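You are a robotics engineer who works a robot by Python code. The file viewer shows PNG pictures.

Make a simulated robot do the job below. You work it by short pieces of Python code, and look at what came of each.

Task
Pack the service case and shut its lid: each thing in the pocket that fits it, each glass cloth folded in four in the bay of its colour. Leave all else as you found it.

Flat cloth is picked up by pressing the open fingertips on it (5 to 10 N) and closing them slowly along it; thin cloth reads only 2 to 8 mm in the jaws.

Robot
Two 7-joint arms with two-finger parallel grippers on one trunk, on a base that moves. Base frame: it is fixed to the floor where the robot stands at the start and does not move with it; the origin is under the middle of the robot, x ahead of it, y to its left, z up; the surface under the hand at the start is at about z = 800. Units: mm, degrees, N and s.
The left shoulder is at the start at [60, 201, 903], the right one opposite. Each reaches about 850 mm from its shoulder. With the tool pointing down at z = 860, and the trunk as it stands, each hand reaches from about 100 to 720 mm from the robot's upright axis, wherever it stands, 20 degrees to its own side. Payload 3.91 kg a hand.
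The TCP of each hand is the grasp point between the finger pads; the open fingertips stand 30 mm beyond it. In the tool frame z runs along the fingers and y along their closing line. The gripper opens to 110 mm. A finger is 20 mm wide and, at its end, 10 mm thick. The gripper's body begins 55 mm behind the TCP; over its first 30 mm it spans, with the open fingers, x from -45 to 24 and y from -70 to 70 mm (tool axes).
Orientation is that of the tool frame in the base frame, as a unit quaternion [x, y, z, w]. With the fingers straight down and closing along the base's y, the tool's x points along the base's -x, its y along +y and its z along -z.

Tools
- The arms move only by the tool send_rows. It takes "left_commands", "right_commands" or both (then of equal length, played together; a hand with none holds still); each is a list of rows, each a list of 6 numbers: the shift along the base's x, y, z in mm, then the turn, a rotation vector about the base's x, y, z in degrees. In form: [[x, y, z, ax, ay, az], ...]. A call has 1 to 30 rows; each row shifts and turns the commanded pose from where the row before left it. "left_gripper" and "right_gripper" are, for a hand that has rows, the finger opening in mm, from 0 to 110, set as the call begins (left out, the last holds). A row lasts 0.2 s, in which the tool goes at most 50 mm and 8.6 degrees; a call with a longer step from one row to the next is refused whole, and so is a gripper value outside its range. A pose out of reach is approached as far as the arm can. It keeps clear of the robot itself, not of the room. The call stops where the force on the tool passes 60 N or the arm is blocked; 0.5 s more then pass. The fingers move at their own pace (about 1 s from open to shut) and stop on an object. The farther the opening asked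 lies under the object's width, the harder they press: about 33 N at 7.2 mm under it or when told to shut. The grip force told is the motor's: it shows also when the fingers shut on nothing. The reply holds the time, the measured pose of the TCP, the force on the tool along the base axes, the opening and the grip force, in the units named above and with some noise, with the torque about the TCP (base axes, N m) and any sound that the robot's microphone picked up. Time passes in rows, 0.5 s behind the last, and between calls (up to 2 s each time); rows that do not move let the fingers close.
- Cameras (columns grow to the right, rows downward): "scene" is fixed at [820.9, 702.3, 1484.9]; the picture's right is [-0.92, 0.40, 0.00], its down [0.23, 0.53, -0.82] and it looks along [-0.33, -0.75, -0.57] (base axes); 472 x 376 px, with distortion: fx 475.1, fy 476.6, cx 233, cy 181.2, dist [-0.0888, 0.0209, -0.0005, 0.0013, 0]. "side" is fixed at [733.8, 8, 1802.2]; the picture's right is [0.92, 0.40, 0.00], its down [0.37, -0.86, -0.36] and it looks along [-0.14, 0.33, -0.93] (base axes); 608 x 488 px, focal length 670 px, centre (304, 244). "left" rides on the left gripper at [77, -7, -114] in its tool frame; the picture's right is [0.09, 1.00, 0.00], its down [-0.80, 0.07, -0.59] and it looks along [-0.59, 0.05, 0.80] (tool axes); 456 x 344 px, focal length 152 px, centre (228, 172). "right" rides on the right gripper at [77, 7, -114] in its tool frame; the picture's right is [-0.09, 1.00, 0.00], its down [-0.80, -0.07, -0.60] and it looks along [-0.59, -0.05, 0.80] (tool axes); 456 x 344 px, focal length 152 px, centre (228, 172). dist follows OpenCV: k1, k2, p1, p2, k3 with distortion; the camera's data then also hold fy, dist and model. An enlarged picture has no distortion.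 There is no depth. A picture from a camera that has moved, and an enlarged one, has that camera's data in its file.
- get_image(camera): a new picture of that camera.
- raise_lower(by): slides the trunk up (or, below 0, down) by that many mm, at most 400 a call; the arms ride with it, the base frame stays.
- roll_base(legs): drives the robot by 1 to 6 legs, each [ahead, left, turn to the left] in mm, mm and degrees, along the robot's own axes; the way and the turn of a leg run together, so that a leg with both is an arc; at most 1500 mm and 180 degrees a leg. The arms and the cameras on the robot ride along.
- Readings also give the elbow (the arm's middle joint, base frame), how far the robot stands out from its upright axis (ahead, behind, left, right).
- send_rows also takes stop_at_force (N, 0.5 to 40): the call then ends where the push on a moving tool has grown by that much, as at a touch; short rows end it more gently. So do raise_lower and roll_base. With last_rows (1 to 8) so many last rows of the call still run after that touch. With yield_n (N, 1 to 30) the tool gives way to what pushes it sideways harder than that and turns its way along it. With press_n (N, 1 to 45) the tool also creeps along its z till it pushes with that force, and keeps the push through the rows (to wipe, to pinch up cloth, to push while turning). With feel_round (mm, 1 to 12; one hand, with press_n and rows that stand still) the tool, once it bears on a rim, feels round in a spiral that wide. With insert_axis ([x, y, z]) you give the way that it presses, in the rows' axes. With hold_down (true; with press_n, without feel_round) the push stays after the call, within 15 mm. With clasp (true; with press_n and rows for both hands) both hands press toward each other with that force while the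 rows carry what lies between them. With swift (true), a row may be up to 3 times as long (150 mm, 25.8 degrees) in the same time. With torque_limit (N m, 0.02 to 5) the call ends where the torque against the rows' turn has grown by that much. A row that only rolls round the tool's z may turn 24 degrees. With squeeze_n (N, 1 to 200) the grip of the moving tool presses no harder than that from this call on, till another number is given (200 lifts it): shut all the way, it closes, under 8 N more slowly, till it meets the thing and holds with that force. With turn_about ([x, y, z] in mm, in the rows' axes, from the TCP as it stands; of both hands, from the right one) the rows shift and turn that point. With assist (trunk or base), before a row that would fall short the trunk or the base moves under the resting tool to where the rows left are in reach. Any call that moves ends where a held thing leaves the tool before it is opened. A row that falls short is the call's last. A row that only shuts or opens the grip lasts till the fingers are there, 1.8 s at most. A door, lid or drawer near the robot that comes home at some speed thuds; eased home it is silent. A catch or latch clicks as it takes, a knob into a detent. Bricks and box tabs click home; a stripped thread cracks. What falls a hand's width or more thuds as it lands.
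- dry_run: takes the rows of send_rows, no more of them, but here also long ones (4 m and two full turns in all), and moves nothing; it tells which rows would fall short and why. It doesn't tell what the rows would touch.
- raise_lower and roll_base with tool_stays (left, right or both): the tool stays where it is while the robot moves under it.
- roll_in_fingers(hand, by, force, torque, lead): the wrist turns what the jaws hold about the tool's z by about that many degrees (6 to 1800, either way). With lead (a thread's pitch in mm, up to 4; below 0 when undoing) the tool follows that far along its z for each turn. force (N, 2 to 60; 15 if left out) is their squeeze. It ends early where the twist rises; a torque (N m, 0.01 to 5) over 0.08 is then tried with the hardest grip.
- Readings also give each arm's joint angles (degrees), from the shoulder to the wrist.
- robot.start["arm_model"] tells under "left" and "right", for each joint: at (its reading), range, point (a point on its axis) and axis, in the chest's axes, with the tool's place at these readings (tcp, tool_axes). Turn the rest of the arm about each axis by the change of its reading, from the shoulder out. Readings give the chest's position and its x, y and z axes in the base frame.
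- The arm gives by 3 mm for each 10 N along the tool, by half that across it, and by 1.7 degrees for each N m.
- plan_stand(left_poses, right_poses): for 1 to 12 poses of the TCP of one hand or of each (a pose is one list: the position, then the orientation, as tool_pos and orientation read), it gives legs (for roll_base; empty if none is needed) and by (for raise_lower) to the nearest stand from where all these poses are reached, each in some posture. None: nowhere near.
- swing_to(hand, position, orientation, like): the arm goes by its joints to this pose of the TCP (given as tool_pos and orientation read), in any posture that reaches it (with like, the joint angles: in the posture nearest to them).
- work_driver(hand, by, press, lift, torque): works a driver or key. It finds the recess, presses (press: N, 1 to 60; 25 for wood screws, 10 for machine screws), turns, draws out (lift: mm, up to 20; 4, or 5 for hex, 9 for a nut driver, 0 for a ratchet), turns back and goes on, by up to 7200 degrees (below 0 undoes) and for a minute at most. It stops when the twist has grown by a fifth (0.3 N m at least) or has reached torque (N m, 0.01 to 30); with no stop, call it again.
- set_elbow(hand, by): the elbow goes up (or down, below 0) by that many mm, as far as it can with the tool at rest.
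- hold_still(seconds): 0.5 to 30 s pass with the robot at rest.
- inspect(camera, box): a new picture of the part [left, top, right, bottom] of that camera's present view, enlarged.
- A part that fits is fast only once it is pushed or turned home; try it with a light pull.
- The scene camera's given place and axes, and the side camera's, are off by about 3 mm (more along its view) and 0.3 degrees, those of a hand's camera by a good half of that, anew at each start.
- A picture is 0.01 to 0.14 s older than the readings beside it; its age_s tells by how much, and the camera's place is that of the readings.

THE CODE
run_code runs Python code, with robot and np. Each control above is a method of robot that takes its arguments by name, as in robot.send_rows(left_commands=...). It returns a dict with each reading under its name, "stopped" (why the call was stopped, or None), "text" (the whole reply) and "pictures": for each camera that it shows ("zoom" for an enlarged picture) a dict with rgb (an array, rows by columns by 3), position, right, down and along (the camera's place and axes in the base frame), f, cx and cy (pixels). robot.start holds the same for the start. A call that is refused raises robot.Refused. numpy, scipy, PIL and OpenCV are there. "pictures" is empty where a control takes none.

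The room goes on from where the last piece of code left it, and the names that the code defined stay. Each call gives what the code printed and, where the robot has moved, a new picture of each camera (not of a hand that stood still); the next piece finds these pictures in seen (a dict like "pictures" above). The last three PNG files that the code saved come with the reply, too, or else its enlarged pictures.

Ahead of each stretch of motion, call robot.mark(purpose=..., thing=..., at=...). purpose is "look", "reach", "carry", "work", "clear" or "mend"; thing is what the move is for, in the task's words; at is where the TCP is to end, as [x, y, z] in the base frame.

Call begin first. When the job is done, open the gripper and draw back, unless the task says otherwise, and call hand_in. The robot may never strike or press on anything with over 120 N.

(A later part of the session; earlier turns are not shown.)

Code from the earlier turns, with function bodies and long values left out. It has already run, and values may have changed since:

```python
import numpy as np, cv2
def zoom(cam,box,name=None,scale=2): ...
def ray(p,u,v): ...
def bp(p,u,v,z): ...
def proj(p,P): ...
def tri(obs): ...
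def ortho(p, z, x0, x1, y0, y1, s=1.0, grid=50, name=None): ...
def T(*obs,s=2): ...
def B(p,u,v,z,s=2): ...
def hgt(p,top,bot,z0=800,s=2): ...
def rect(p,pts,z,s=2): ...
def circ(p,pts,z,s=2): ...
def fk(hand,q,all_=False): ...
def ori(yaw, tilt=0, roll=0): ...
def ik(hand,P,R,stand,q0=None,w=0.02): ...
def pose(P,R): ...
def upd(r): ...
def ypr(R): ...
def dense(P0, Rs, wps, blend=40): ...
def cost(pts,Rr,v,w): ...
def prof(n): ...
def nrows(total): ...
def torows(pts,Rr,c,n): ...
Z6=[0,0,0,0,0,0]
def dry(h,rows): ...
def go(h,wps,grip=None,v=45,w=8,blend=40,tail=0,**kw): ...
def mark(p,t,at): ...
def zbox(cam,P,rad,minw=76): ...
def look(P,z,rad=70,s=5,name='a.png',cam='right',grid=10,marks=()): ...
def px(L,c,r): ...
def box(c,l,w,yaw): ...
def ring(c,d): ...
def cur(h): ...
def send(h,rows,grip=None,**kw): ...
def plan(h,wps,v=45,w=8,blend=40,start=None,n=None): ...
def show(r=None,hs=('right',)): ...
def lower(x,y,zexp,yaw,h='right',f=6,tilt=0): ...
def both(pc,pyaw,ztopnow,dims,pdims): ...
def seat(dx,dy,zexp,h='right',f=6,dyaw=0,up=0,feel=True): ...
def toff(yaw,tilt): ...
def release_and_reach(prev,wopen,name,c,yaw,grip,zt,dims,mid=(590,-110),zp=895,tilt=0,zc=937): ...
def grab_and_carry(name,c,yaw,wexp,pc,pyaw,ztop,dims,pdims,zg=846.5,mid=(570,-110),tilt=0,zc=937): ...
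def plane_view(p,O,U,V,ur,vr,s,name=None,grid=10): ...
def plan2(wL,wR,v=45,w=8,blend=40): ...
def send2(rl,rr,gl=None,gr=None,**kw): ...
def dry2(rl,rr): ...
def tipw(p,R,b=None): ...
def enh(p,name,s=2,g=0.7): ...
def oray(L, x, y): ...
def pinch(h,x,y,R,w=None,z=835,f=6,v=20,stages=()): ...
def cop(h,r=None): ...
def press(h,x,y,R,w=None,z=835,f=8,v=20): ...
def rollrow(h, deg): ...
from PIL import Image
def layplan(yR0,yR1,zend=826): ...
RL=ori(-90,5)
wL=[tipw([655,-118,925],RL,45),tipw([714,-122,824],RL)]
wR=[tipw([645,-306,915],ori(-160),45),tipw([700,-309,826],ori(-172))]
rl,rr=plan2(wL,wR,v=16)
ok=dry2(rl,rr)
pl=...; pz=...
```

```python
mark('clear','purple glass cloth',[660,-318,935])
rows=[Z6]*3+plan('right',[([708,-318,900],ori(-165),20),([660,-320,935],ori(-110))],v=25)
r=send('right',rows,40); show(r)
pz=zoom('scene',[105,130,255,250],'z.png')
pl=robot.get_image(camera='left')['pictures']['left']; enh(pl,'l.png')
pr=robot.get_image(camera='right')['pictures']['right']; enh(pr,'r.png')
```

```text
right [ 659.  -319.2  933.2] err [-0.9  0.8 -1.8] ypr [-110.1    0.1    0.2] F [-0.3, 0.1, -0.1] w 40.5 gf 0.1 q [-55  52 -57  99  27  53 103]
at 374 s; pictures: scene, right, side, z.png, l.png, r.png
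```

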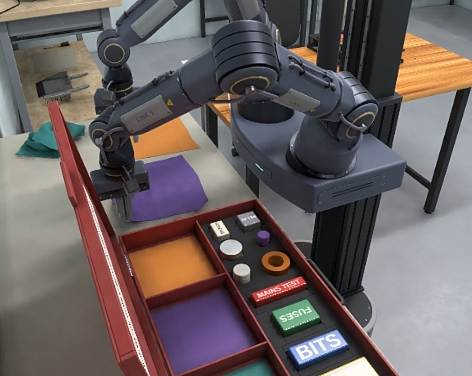

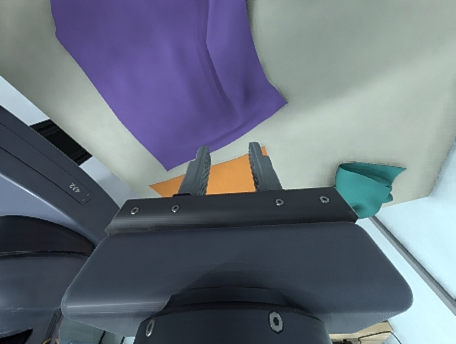

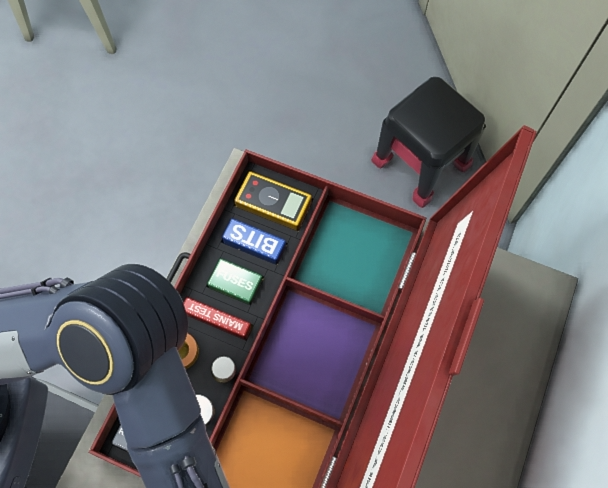

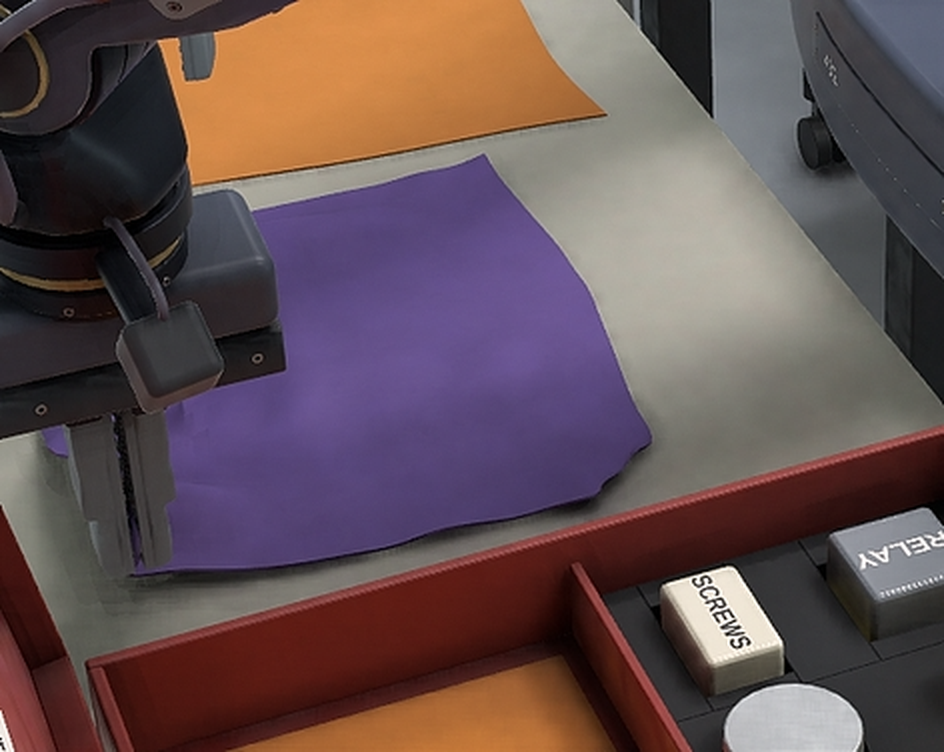

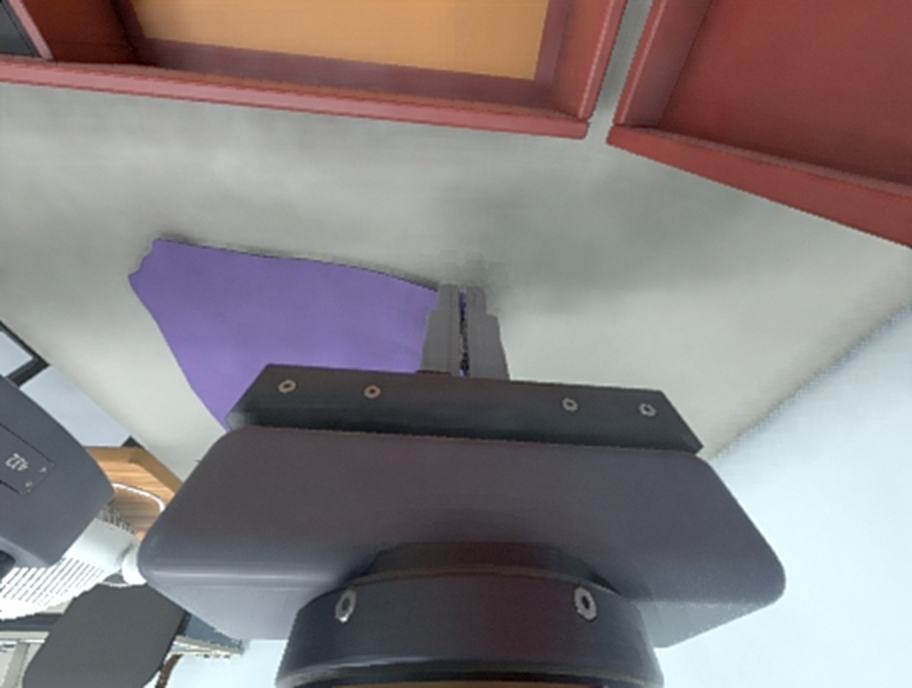

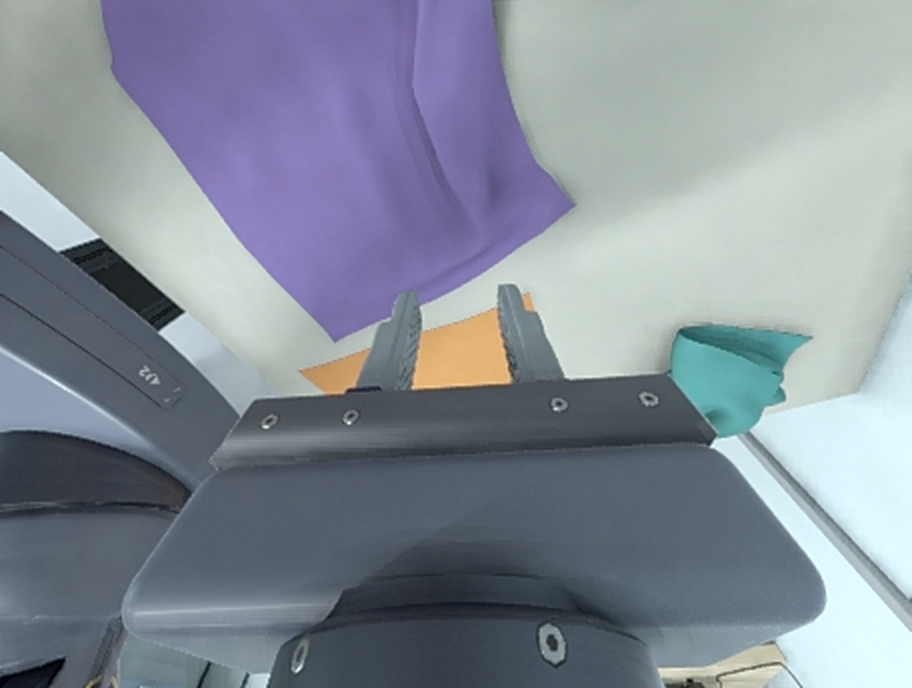

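```python
mark('clear','purple glass cloth',[635,-135,930])
rows=[Z6]*2+plan('left',[([722,-122,862],None,6),([720,-124,905],ori(-90),20),([635,-132,930],ori(-90))],v=25)
r=send('left',rows,40); show(r,('left',))
pz=zoom('scene',[105,130,255,250],'z.png')
pl=robot.get_image(camera='left')['pictures']['left']
pr=robot.get_image(camera='right')['pictures']['right']
a=ortho(pl,802,450,790,-400,-70,2.2,25); b=ortho(pr,802,450,790,-400,-70,2.2,25); c=ortho(pz,802,450,790,-400,-70,2.2,25)
Image.fromarray(np.hstack([a,b])).save('l.png'); Image.fromarray(c).save('r.png')
```

```text
left [ 635.8 -134.1  930.3] err [ 0.8 -2.1  0.3] ypr [-90.1  -0.    0. ] F [-0.3, 0.5, 0.2] w 40.0 gf 0.1 q [  0  39  27 103 -43  58 -39]
at 377 s; pictures: scene, left, side, z.png, l.png, r.png
```

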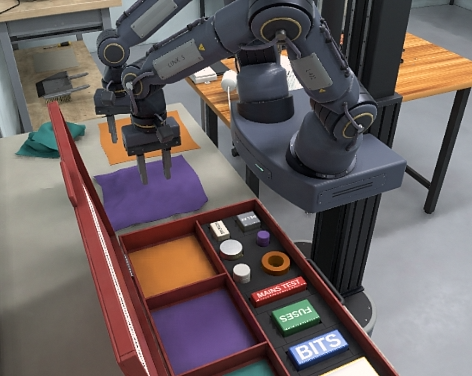

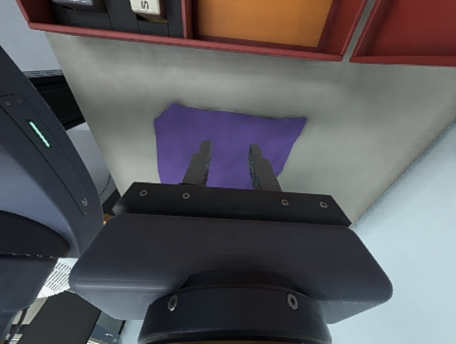

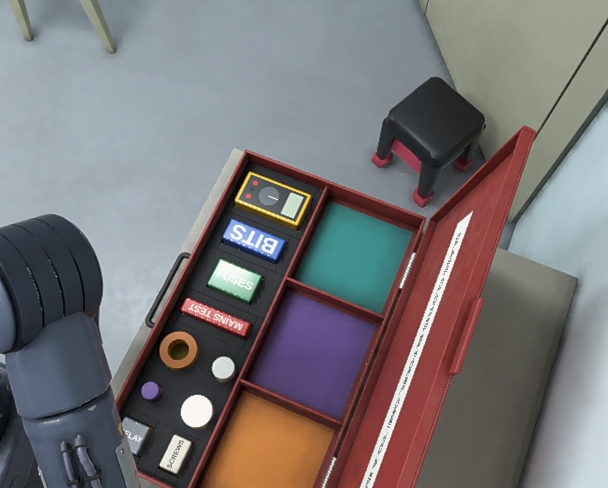

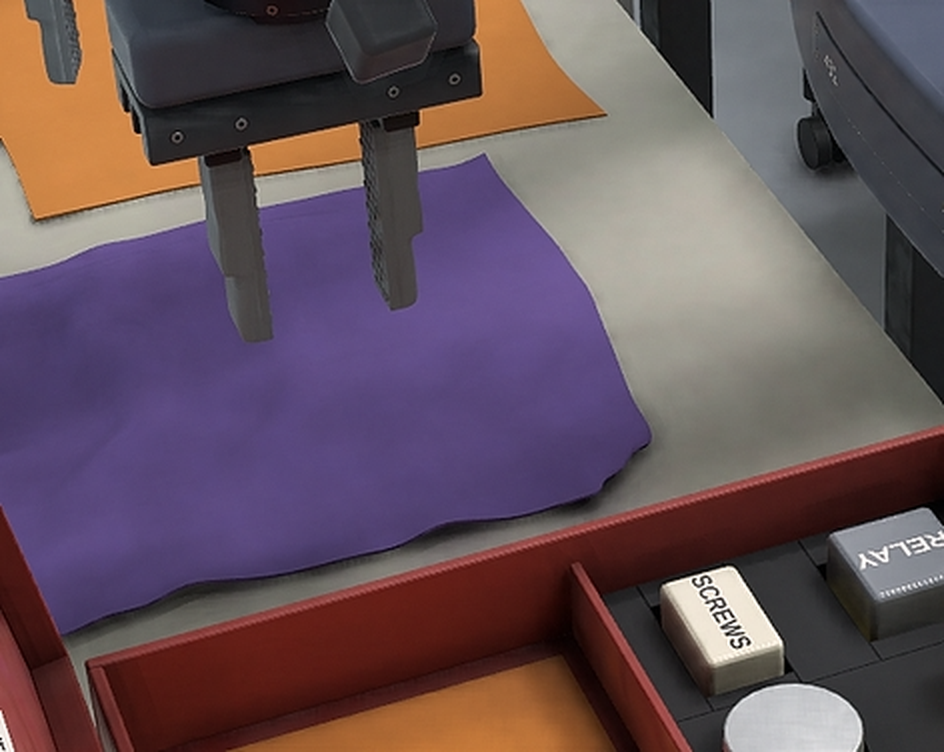

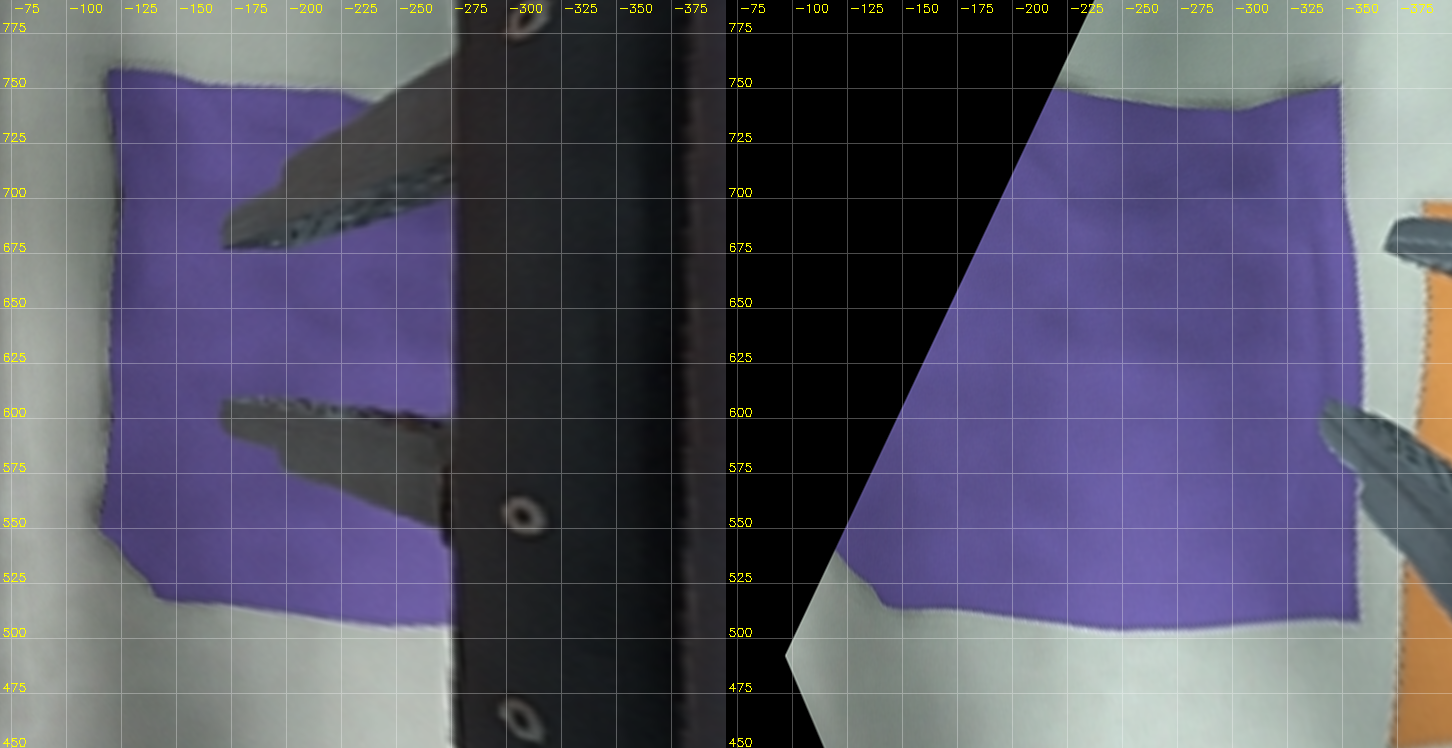

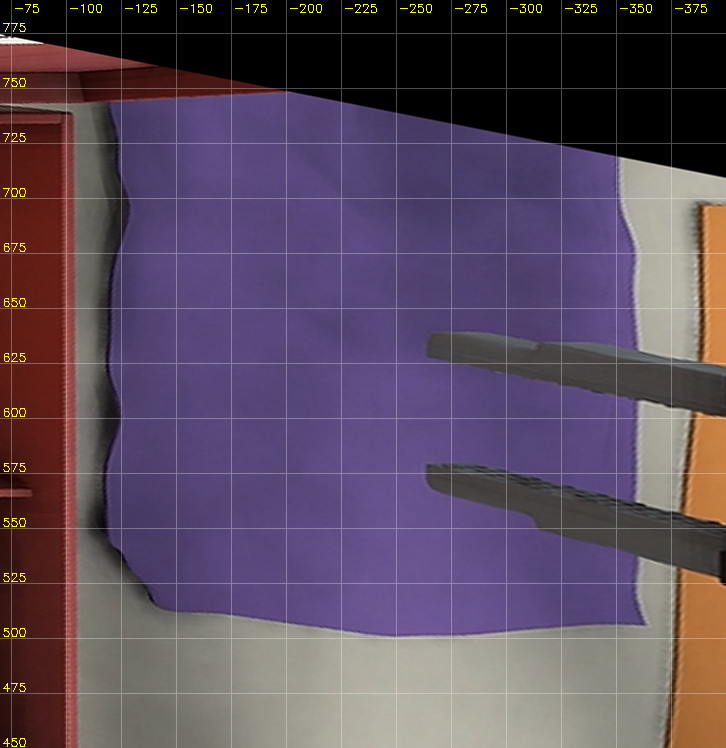

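```python
RLf=ori(-91.5); RRf=ori(-91.5)
wL=[([634,-146,870],RLf,15),([634,-146,834],RLf)]
wR=[([628,-329,870],RRf,15),([628,-329,835],RRf)]
rl,rr=plan2(wL,wR,v=22)
ok=dry2(rl,rr); print(len(rl),ok)
if ok:
    mark('reach','purple glass cloth',[628,-329,831])
    r=send2(rl,rr); show(r,('left','right'))
    r=send2([Z6]*3,[Z6]*3,press_n=7); show(r,('left','right')); print(cop('left'),cop('right'))
```

```text
7 True
left [ 633.2 -147.9  832.1] err [-0.8 -1.9 -1.9] ypr [-91.5   0.1  -0.1] F [-0.1, 0.7, 0.5] w 40.0 gf 0.1 q [ -1  52  21 104 -53  47 -32]
right [ 627.4 -328.6  831.4] err [-0.6  0.4 -3.6] ypr [-91.8  -0.2   0.2] F [1.1, -0.3, 3.4] w 40.5 gf 0.1 q [-45  56 -43 108  29  34  82]
left [ 634.9 -148.4  830.4] err [0. 0. 0.] ypr [-91.5  -0.    0. ] F [-0.2, 1.1, 10.6] w 40.0 gf 0.0 q [ -1  52  21 104 -53  47 -32]
right [ 627.5 -328.6  831.3] err [0. 0. 0.] ypr [-91.8  -0.2   0.2] F [0.7, 0.3, 7.7] w 40.5 gf 0.1 q [-44  56 -43 108  29  34  82]
(np.float64(-5.3), np.float64(8.1), np.float64(10.6)) (np.float64(-5.3), np.float64(-5.3), np.float64(7.7))
at 380 s; pictures: scene, right, left, side
```

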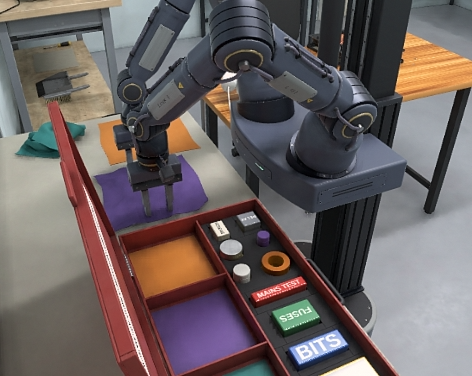

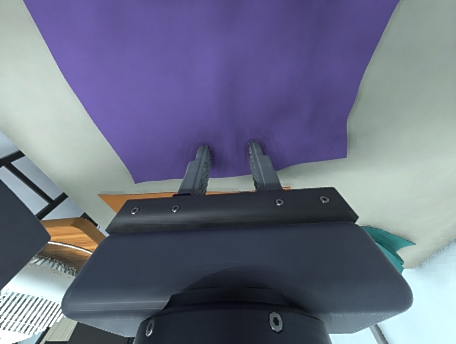

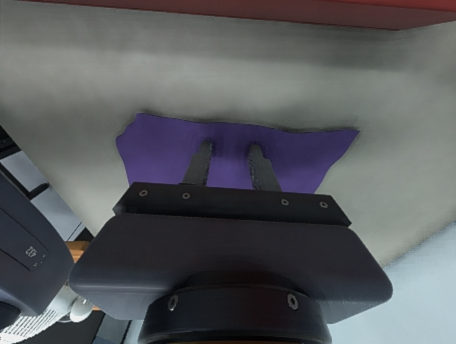

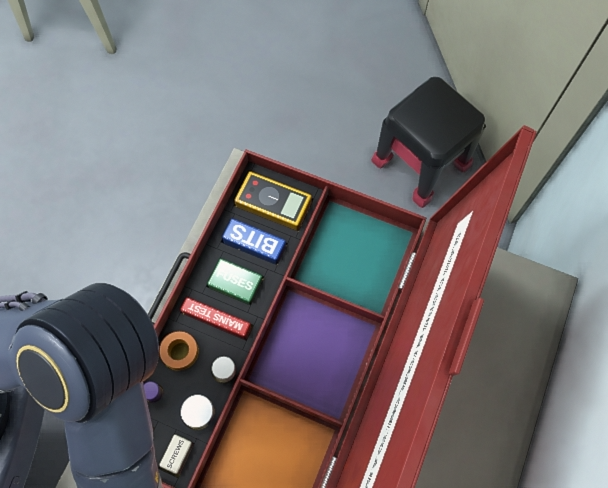

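```python
r=send2([Z6]*8,[Z6]*8,0,0,press_n=7,squeeze_n=200); show(r,('left','right'))
if min(r['left_gripper_width'],r['right_gripper_width'])>1.0:
    RLf=ori(-90); RRf=ori(-90)
    wL=[([640,-148,890],None,25),([674,-148,962],RLf)]
    wR=[([634,-328,892],None,25),([674,-327,965],RRf)]
    rl,rr=plan2(wL,wR,v=18)
    mark('work','purple glass cloth',[532,-327,841])
    r=send2(rl,rr); show(r,('left','right'))
pz=zoom('scene',[95,130,245,250],'z.png')
pl=robot.get_image(camera='left')['pictures']['left']; enh(pl,'l.png')
pr=robot.get_image(camera='right')['pictures']['right']; enh(pr,'r.png')
```

```text
left [ 634.2 -149.4  832.6] err [0. 0. 0.] ypr [-91.5  -0.1   0.2] F [1.1, -0.2, 6.4] w 2.5 gf 4.8 q [ -2  52  21 104 -54  47 -31]
right [ 627.4 -328.9  831.3] err [0. 0. 0.] ypr [-91.8  -0.1   0.2] F [-0.9, 2.1, 8.2] w 2.8 gf 7.8 q [-45  56 -43 108  29  34  82]
left [ 673.5 -146.6  957.8] err [-0.5  1.4 -4.2] ypr [-90.   -0.   -0.1] F [-0.2, -0.3, -0.4] w 2.4 gf 4.7 q [ -2  42  28  92 -41  66 -43]
right [ 673.6 -325.7  963.1] err [-0.4  1.3 -1.9] ypr [-89.6  -0.    0. ] F [-0.3, 1.1, -0.1] w 2.6 gf 7.0 q [-52  47 -53  94  19  58  87]
at 390 s; pictures: scene, right, left, side, z.png, l.png, r.png
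```

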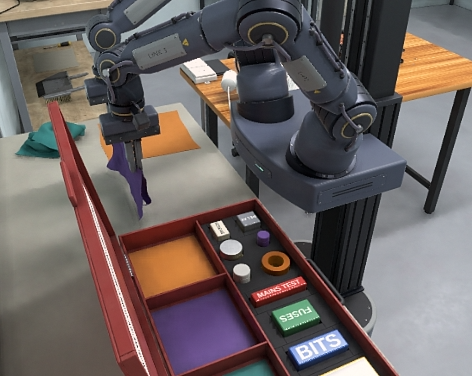

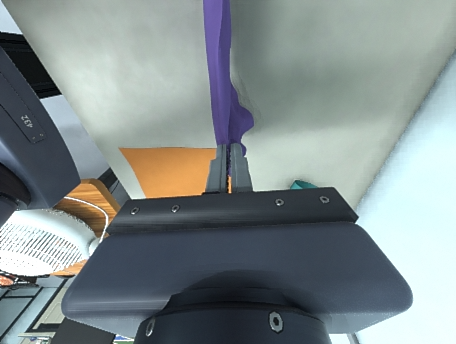

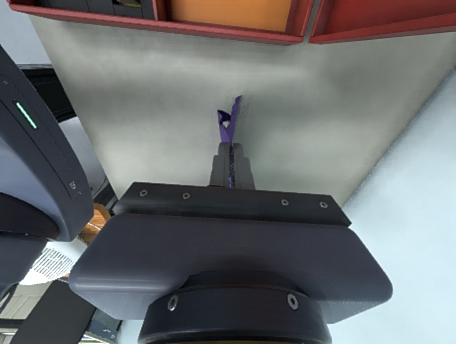

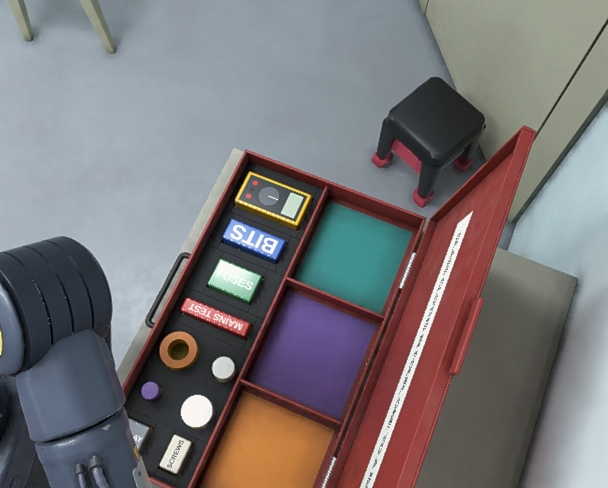

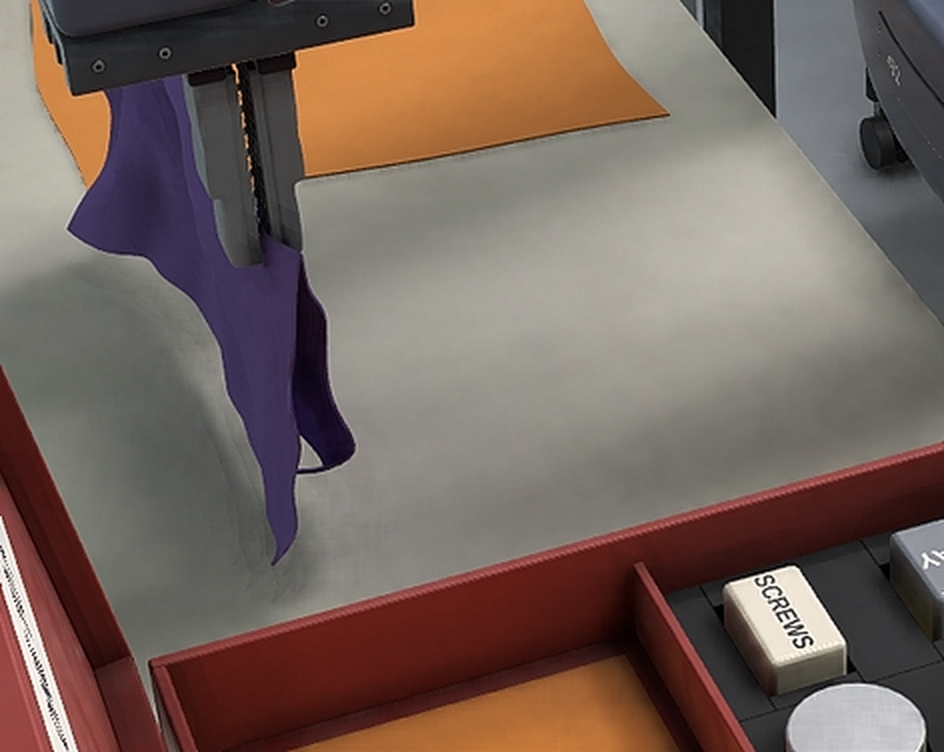

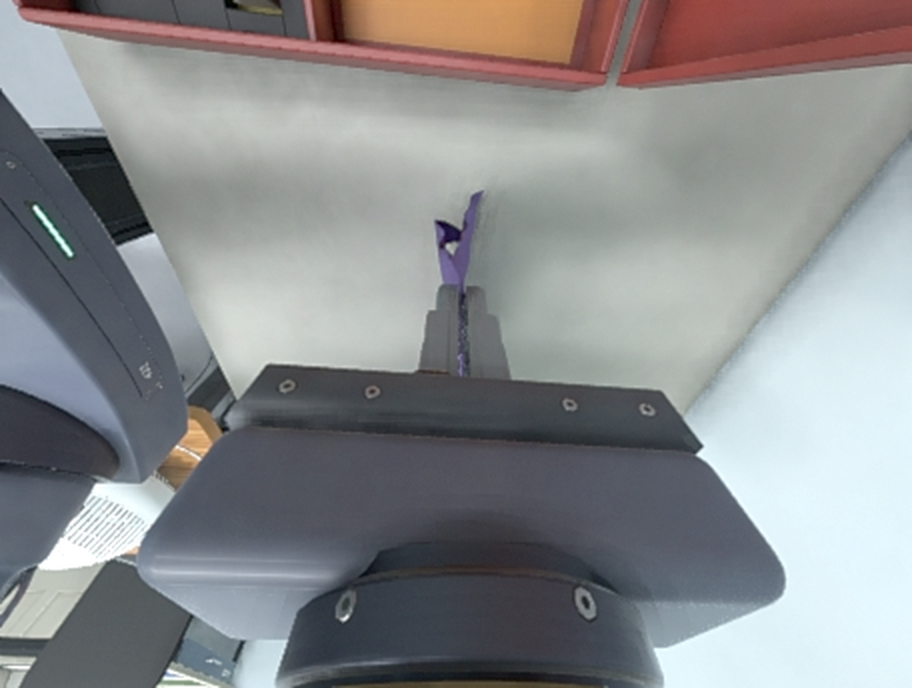

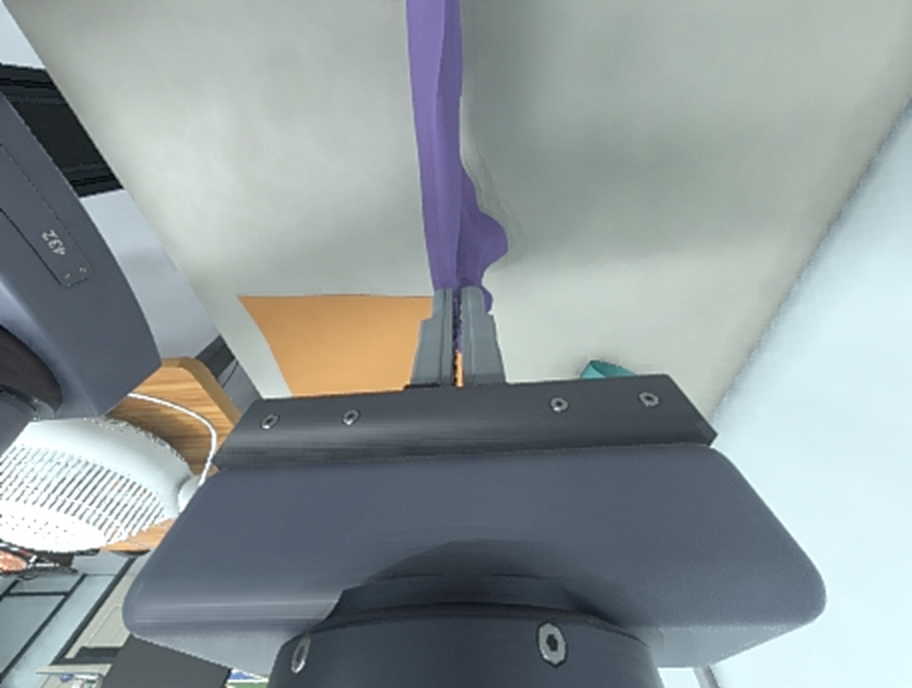

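```python
print('far-left corner',T((pz,273,565),(pl,483,191)))
print('dog-ear fold',T((pz,354,447),(pl,435,221)))
print('far right bulge',T((pz,68,229),(pr,507,243)))
z1=zoom('scene',[105,165,185,229],'z.png')
z2=zoom('left',[190,85,270,145],'l.png')
z3=zoom('right',[190,70,300,170],'r.png')
```

```text
far-left corner (array([ 690.2, -109.9,  822.6]), [array([0.3, 0.1]), array([0.1, 0.1])])
dog-ear fold (array([ 655.3, -126.3,  851.9]), [array([-2.1,  0.3]), array([-1. , -0.3])])
far right bulge (array([ 714.8, -329.7,  837. ]), [array([1. , 0.1]), array([0.5, 0.1])])
at 390 s; pictures: z.png, l.png, r.png
```

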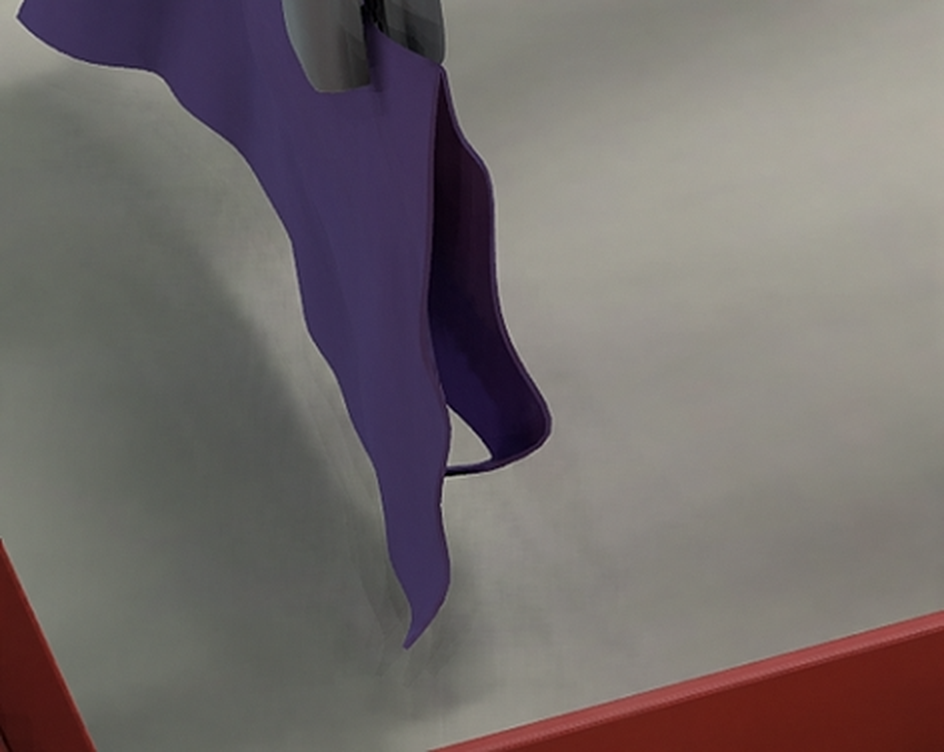

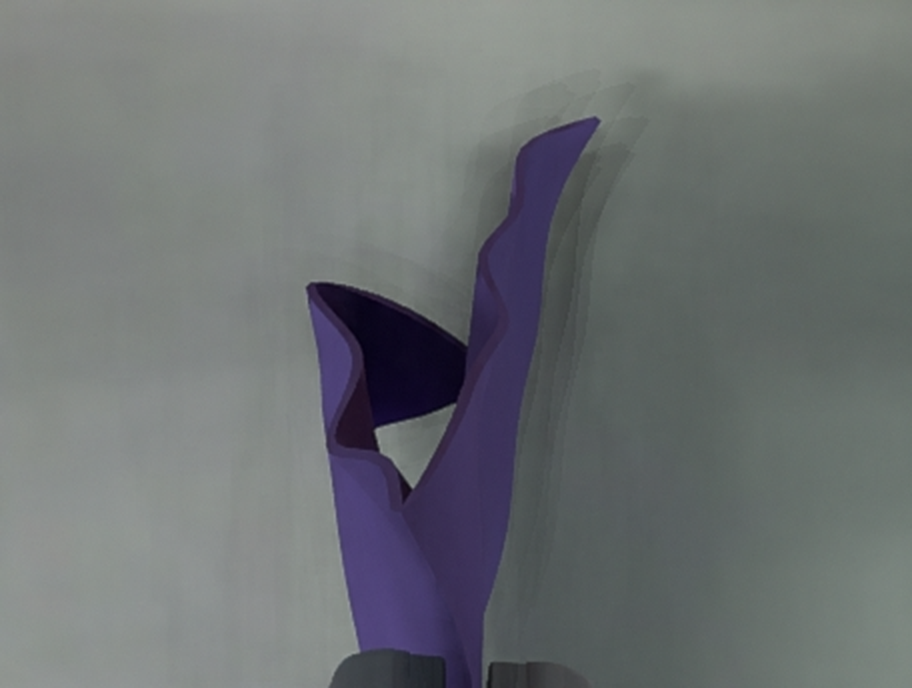

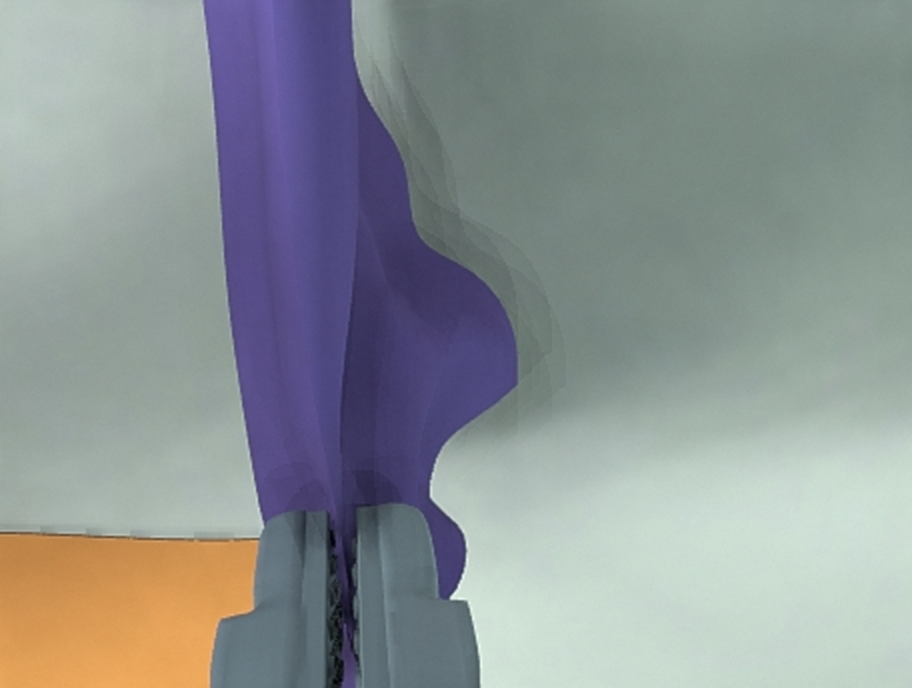

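```python
wL=[([650,-148,930],None,15),([604,-148,906],None)]
wR=[([650,-328,931],None,15),([604,-328,907],None)]
rl,rr=plan2(wL,wR,v=14)
r=send2(rl,rr,0,0); show(r,('left','right'))
z1=zoom('scene',[115,150,215,230],'z.png')
z2=zoom('left',[190,80,320,180],'l.png')
z3=zoom('right',[180,20,380,170],'r.png')
```

```text
left [ 603.7 -146.   901.5] err [-0.3  2.  -4.5] ypr [-90.   -0.1  -0.2] F [-0.1, -0.4, -0.7] w 2.4 gf 3.8 q [ -1  40  26 109 -46  53 -32]
right [ 603.4 -329.1  905.4] err [-0.6 -1.1 -1.7] ypr [-89.6  -0.   -0. ] F [0.4, 0.4, 0.7] w 2.6 gf 6.0 q [-55  46 -51 112  22  42  85]
at 393 s; pictures: scene, right, left, side, z.png, l.png, r.png
```

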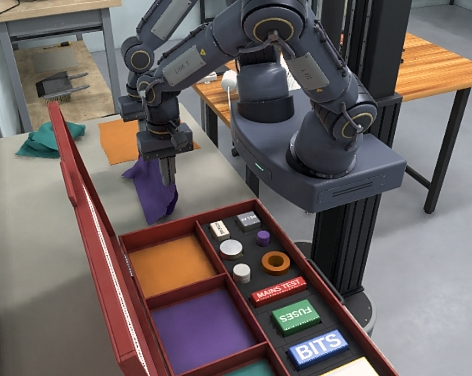

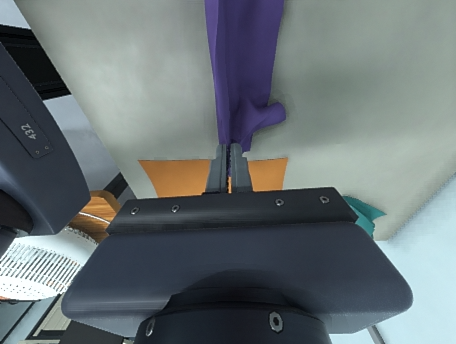

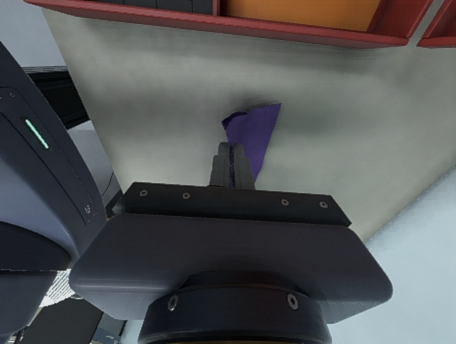

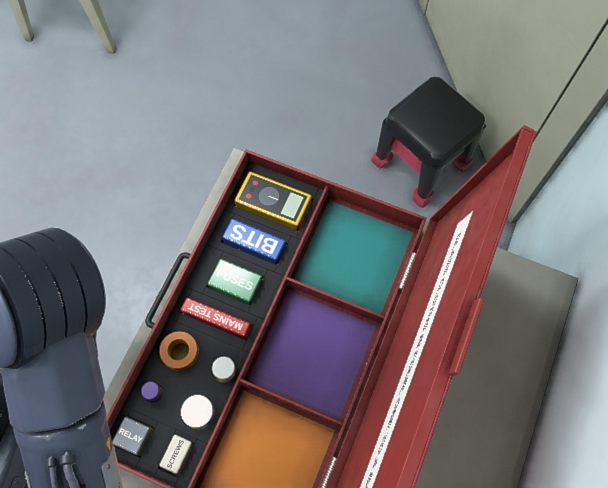

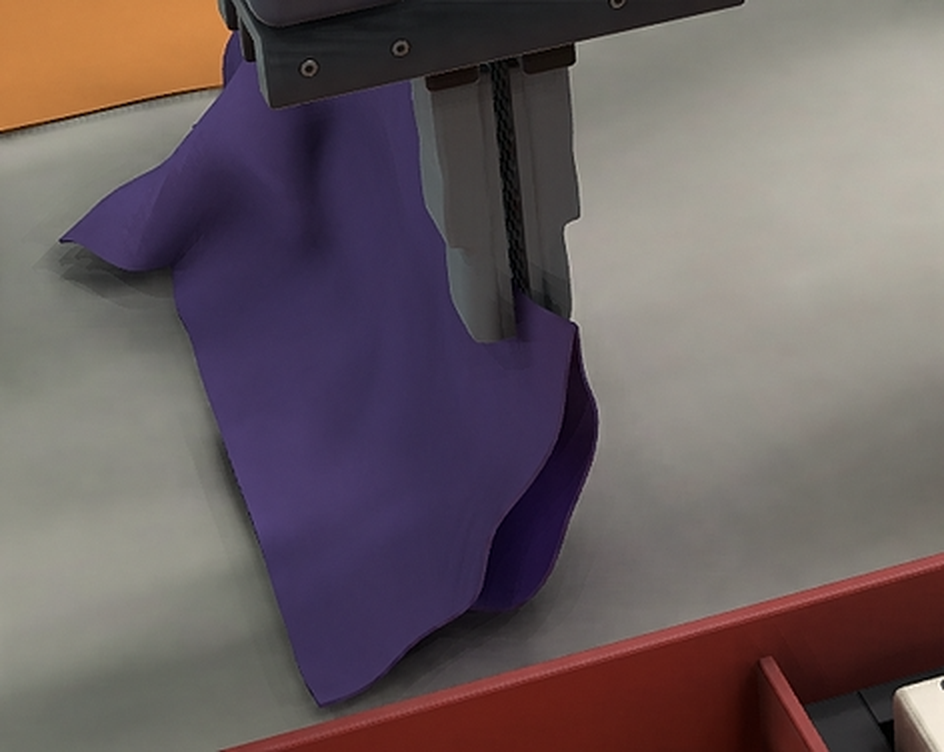

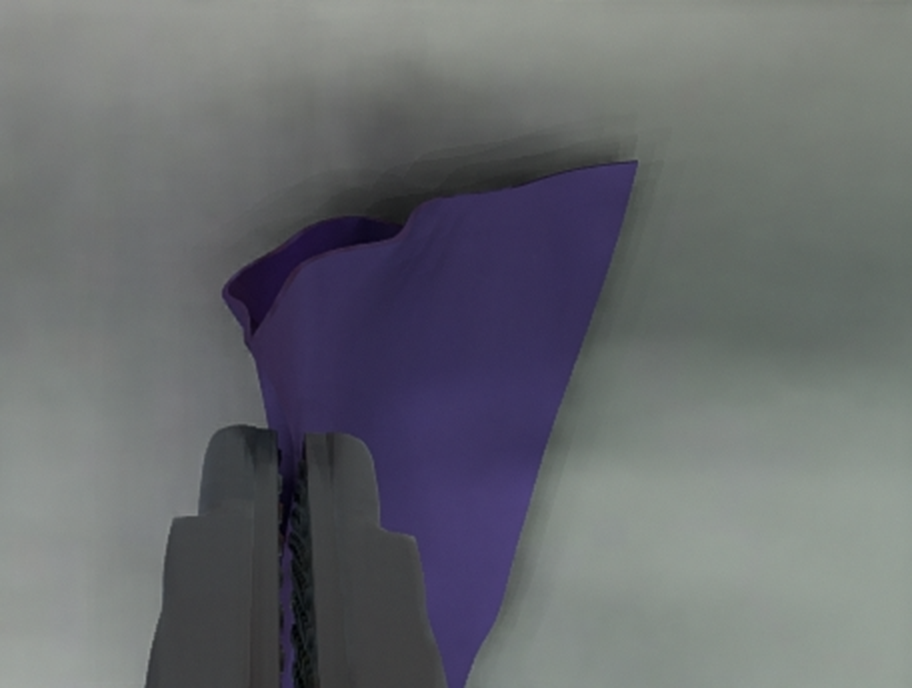

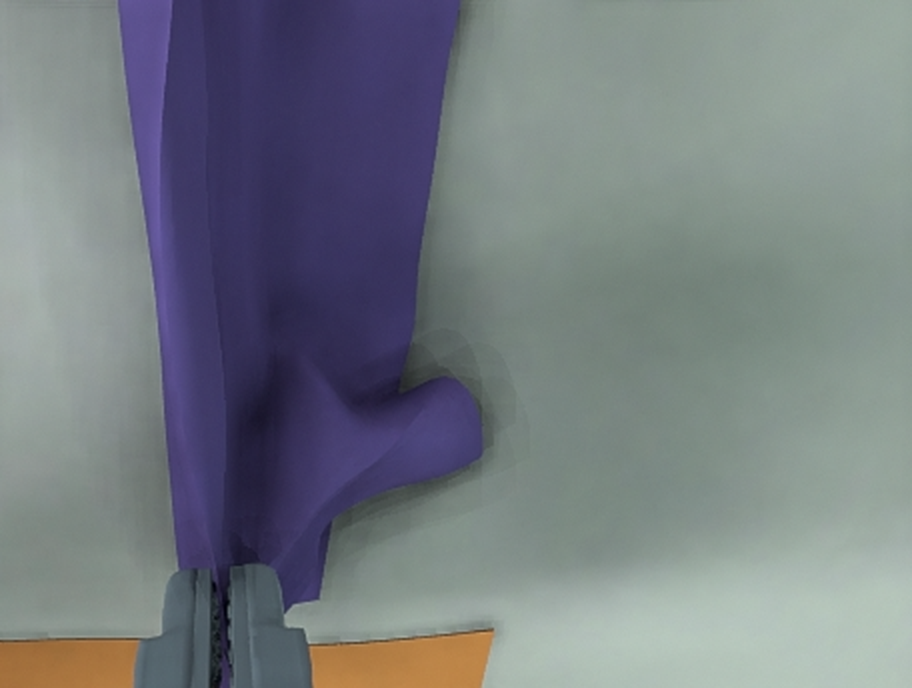

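```python
wL=[([560,-147,885],None,20),([520,-147,842],None)]
wR=[([560,-330,884],None,20),([520,-330,841],None)]
rl,rr=plan2(wL,wR,v=14)
r=send2(rl,rr); show(r,('left','right'))
z1=zoom('scene',[130,140,240,228],'z.png')
z2=zoom('left',[210,70,400,210],'l.png')
z3=zoom('right',[190,0,456,200],'r.png')
```

```text
left [ 520.  -146.9  836.7] err [ 0.   0.1 -5.3] ypr [-90.1  -0.   -0.1] F [0.1, 0.1, -0.8] w 2.4 gf 4.7 q [ -8  43  18 126 -60  36 -12]
right [ 518.2 -331.2  839.2] err [-1.8 -1.2 -1.8] ypr [-89.7   0.1   0. ] F [-0.2, 0.7, 0.3] w 2.6 gf 6.2 q [-52  47 -41 129  29  21  81]
at 396 s; pictures: scene, right, left, side, z.png, l.png, r.png
```

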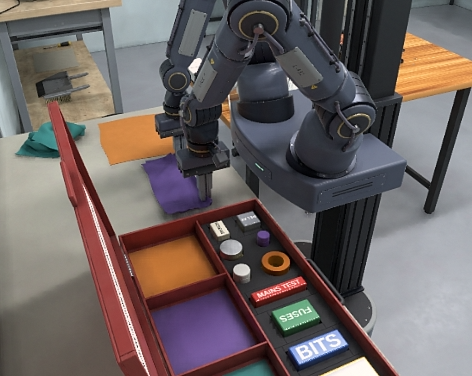

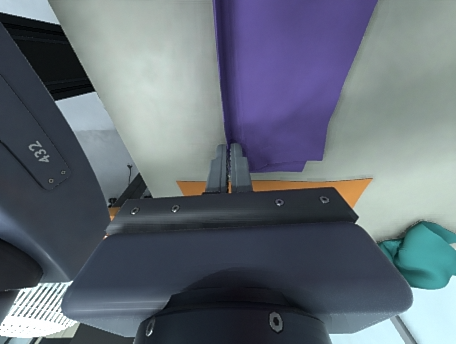

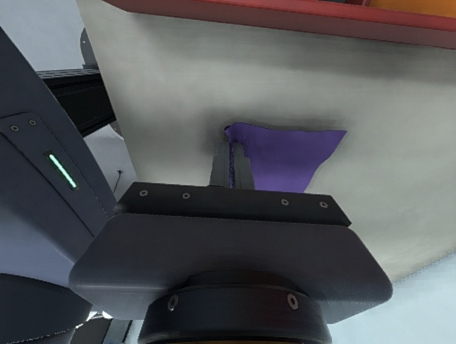

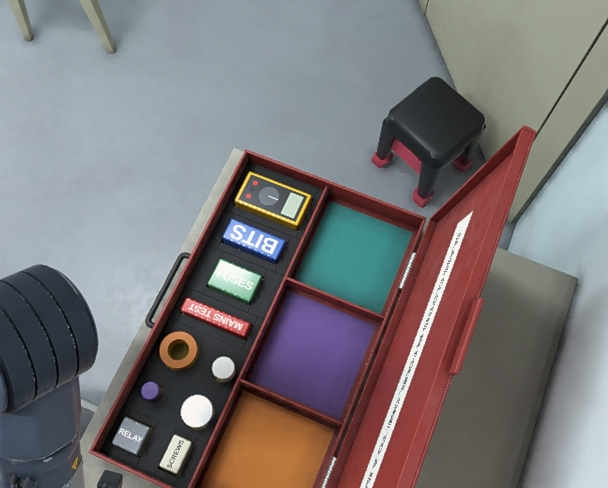

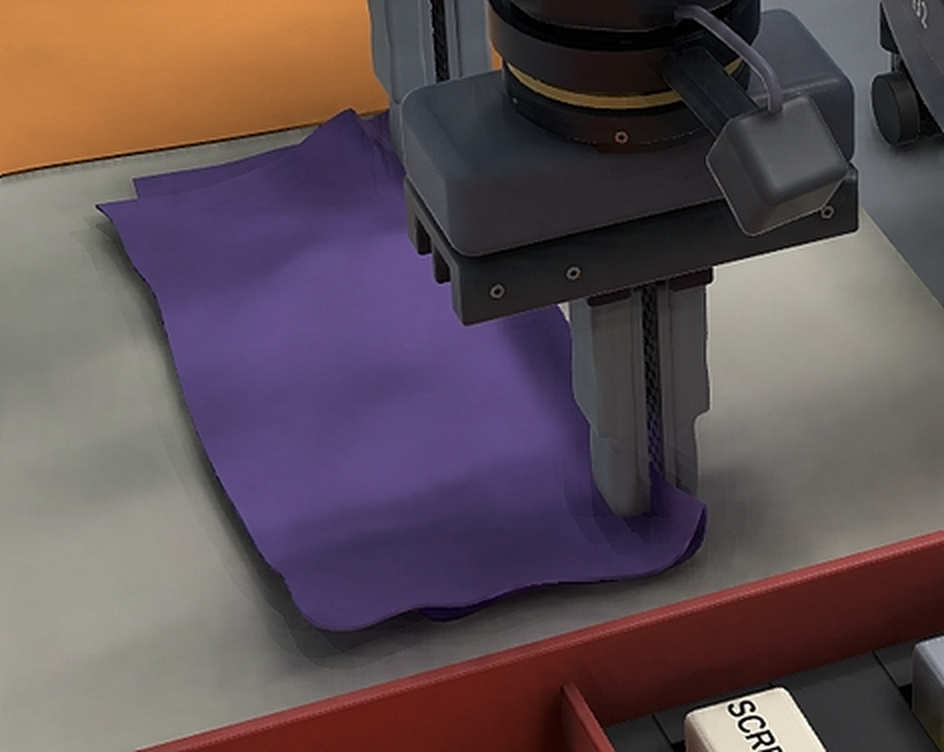

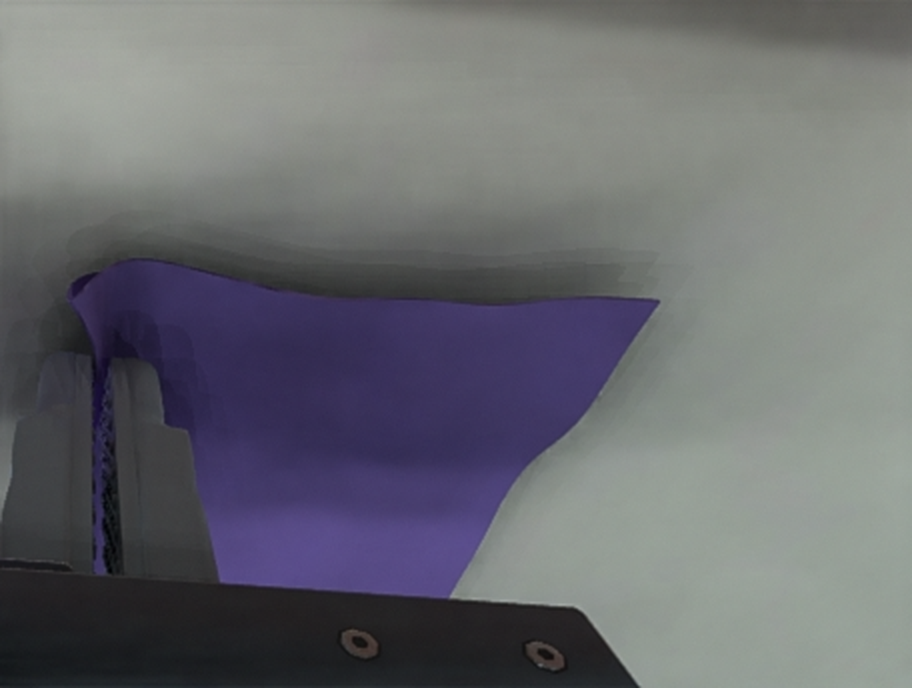

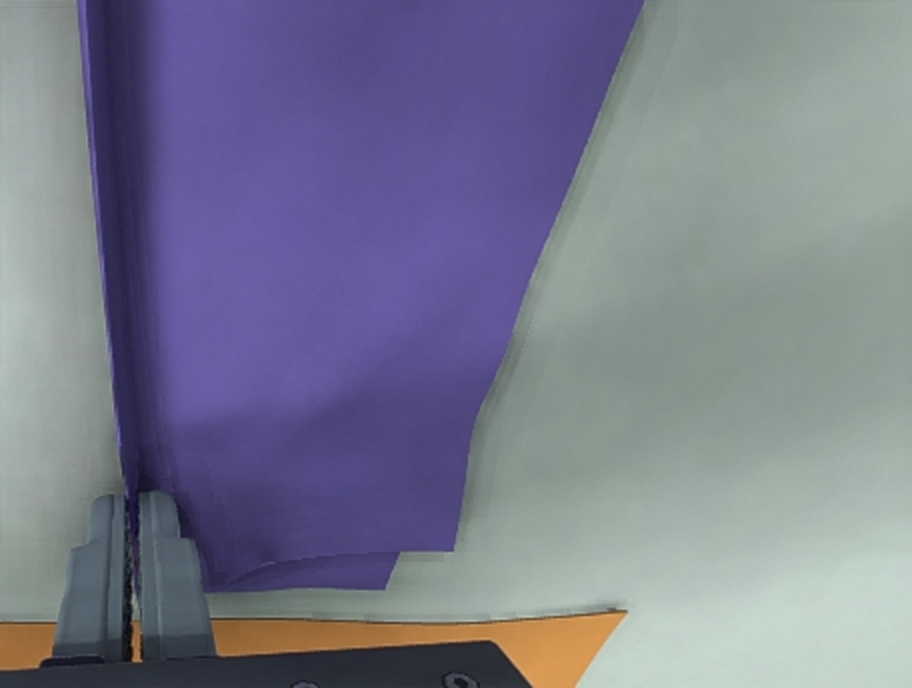

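```python
print('top left corner',T((z1,322,629),(z2,659,300)))
print('top right corner',T((z1,96,207),(z3,454,550)))
print('bottom right corner',T((z1,134,179),(z3,385,589)))
print('bottom layer edge',B(z1,445,621,801))
z4=zoom('scene',[155,190,215,238],'z.png'); enh(z4,'z.png',2,0.6)
z5=zoom('right',[200,0,330,98],'r.png')
pr=robot.get_image(camera='right')['pictures']['right']; pl=robot.get_image(camera='left')['pictures']['left']
a=ortho(pl,804,480,680,-400,-70,2.2,25); b=ortho(pr,804,480,680,-400,-70,2.2,25); c=ortho(z1,804,480,680,-400,-70,2.2,25)
Image.fromarray(np.vstack([np.hstack([a,b]),np.hstack([c,c*0])])).save('l.png')
```

```text
top left corner (array([ 623.5, -111. ,  819.2]), [array([-0.6, -0.5]), array([-0.7, -1. ])])
top right corner (array([ 622.4, -352.1,  807.6]), [array([-1.5, -1.6]), array([-1.4, -1.6])])
bottom right corner (array([ 606. , -370.4,  802.8]), [array([-1.4, -1.4]), array([-1.1, -1.4])])
bottom layer edge [ 586.7 -122.7  801. ]
at 396 s; pictures: z.png, r.png, l.png
```

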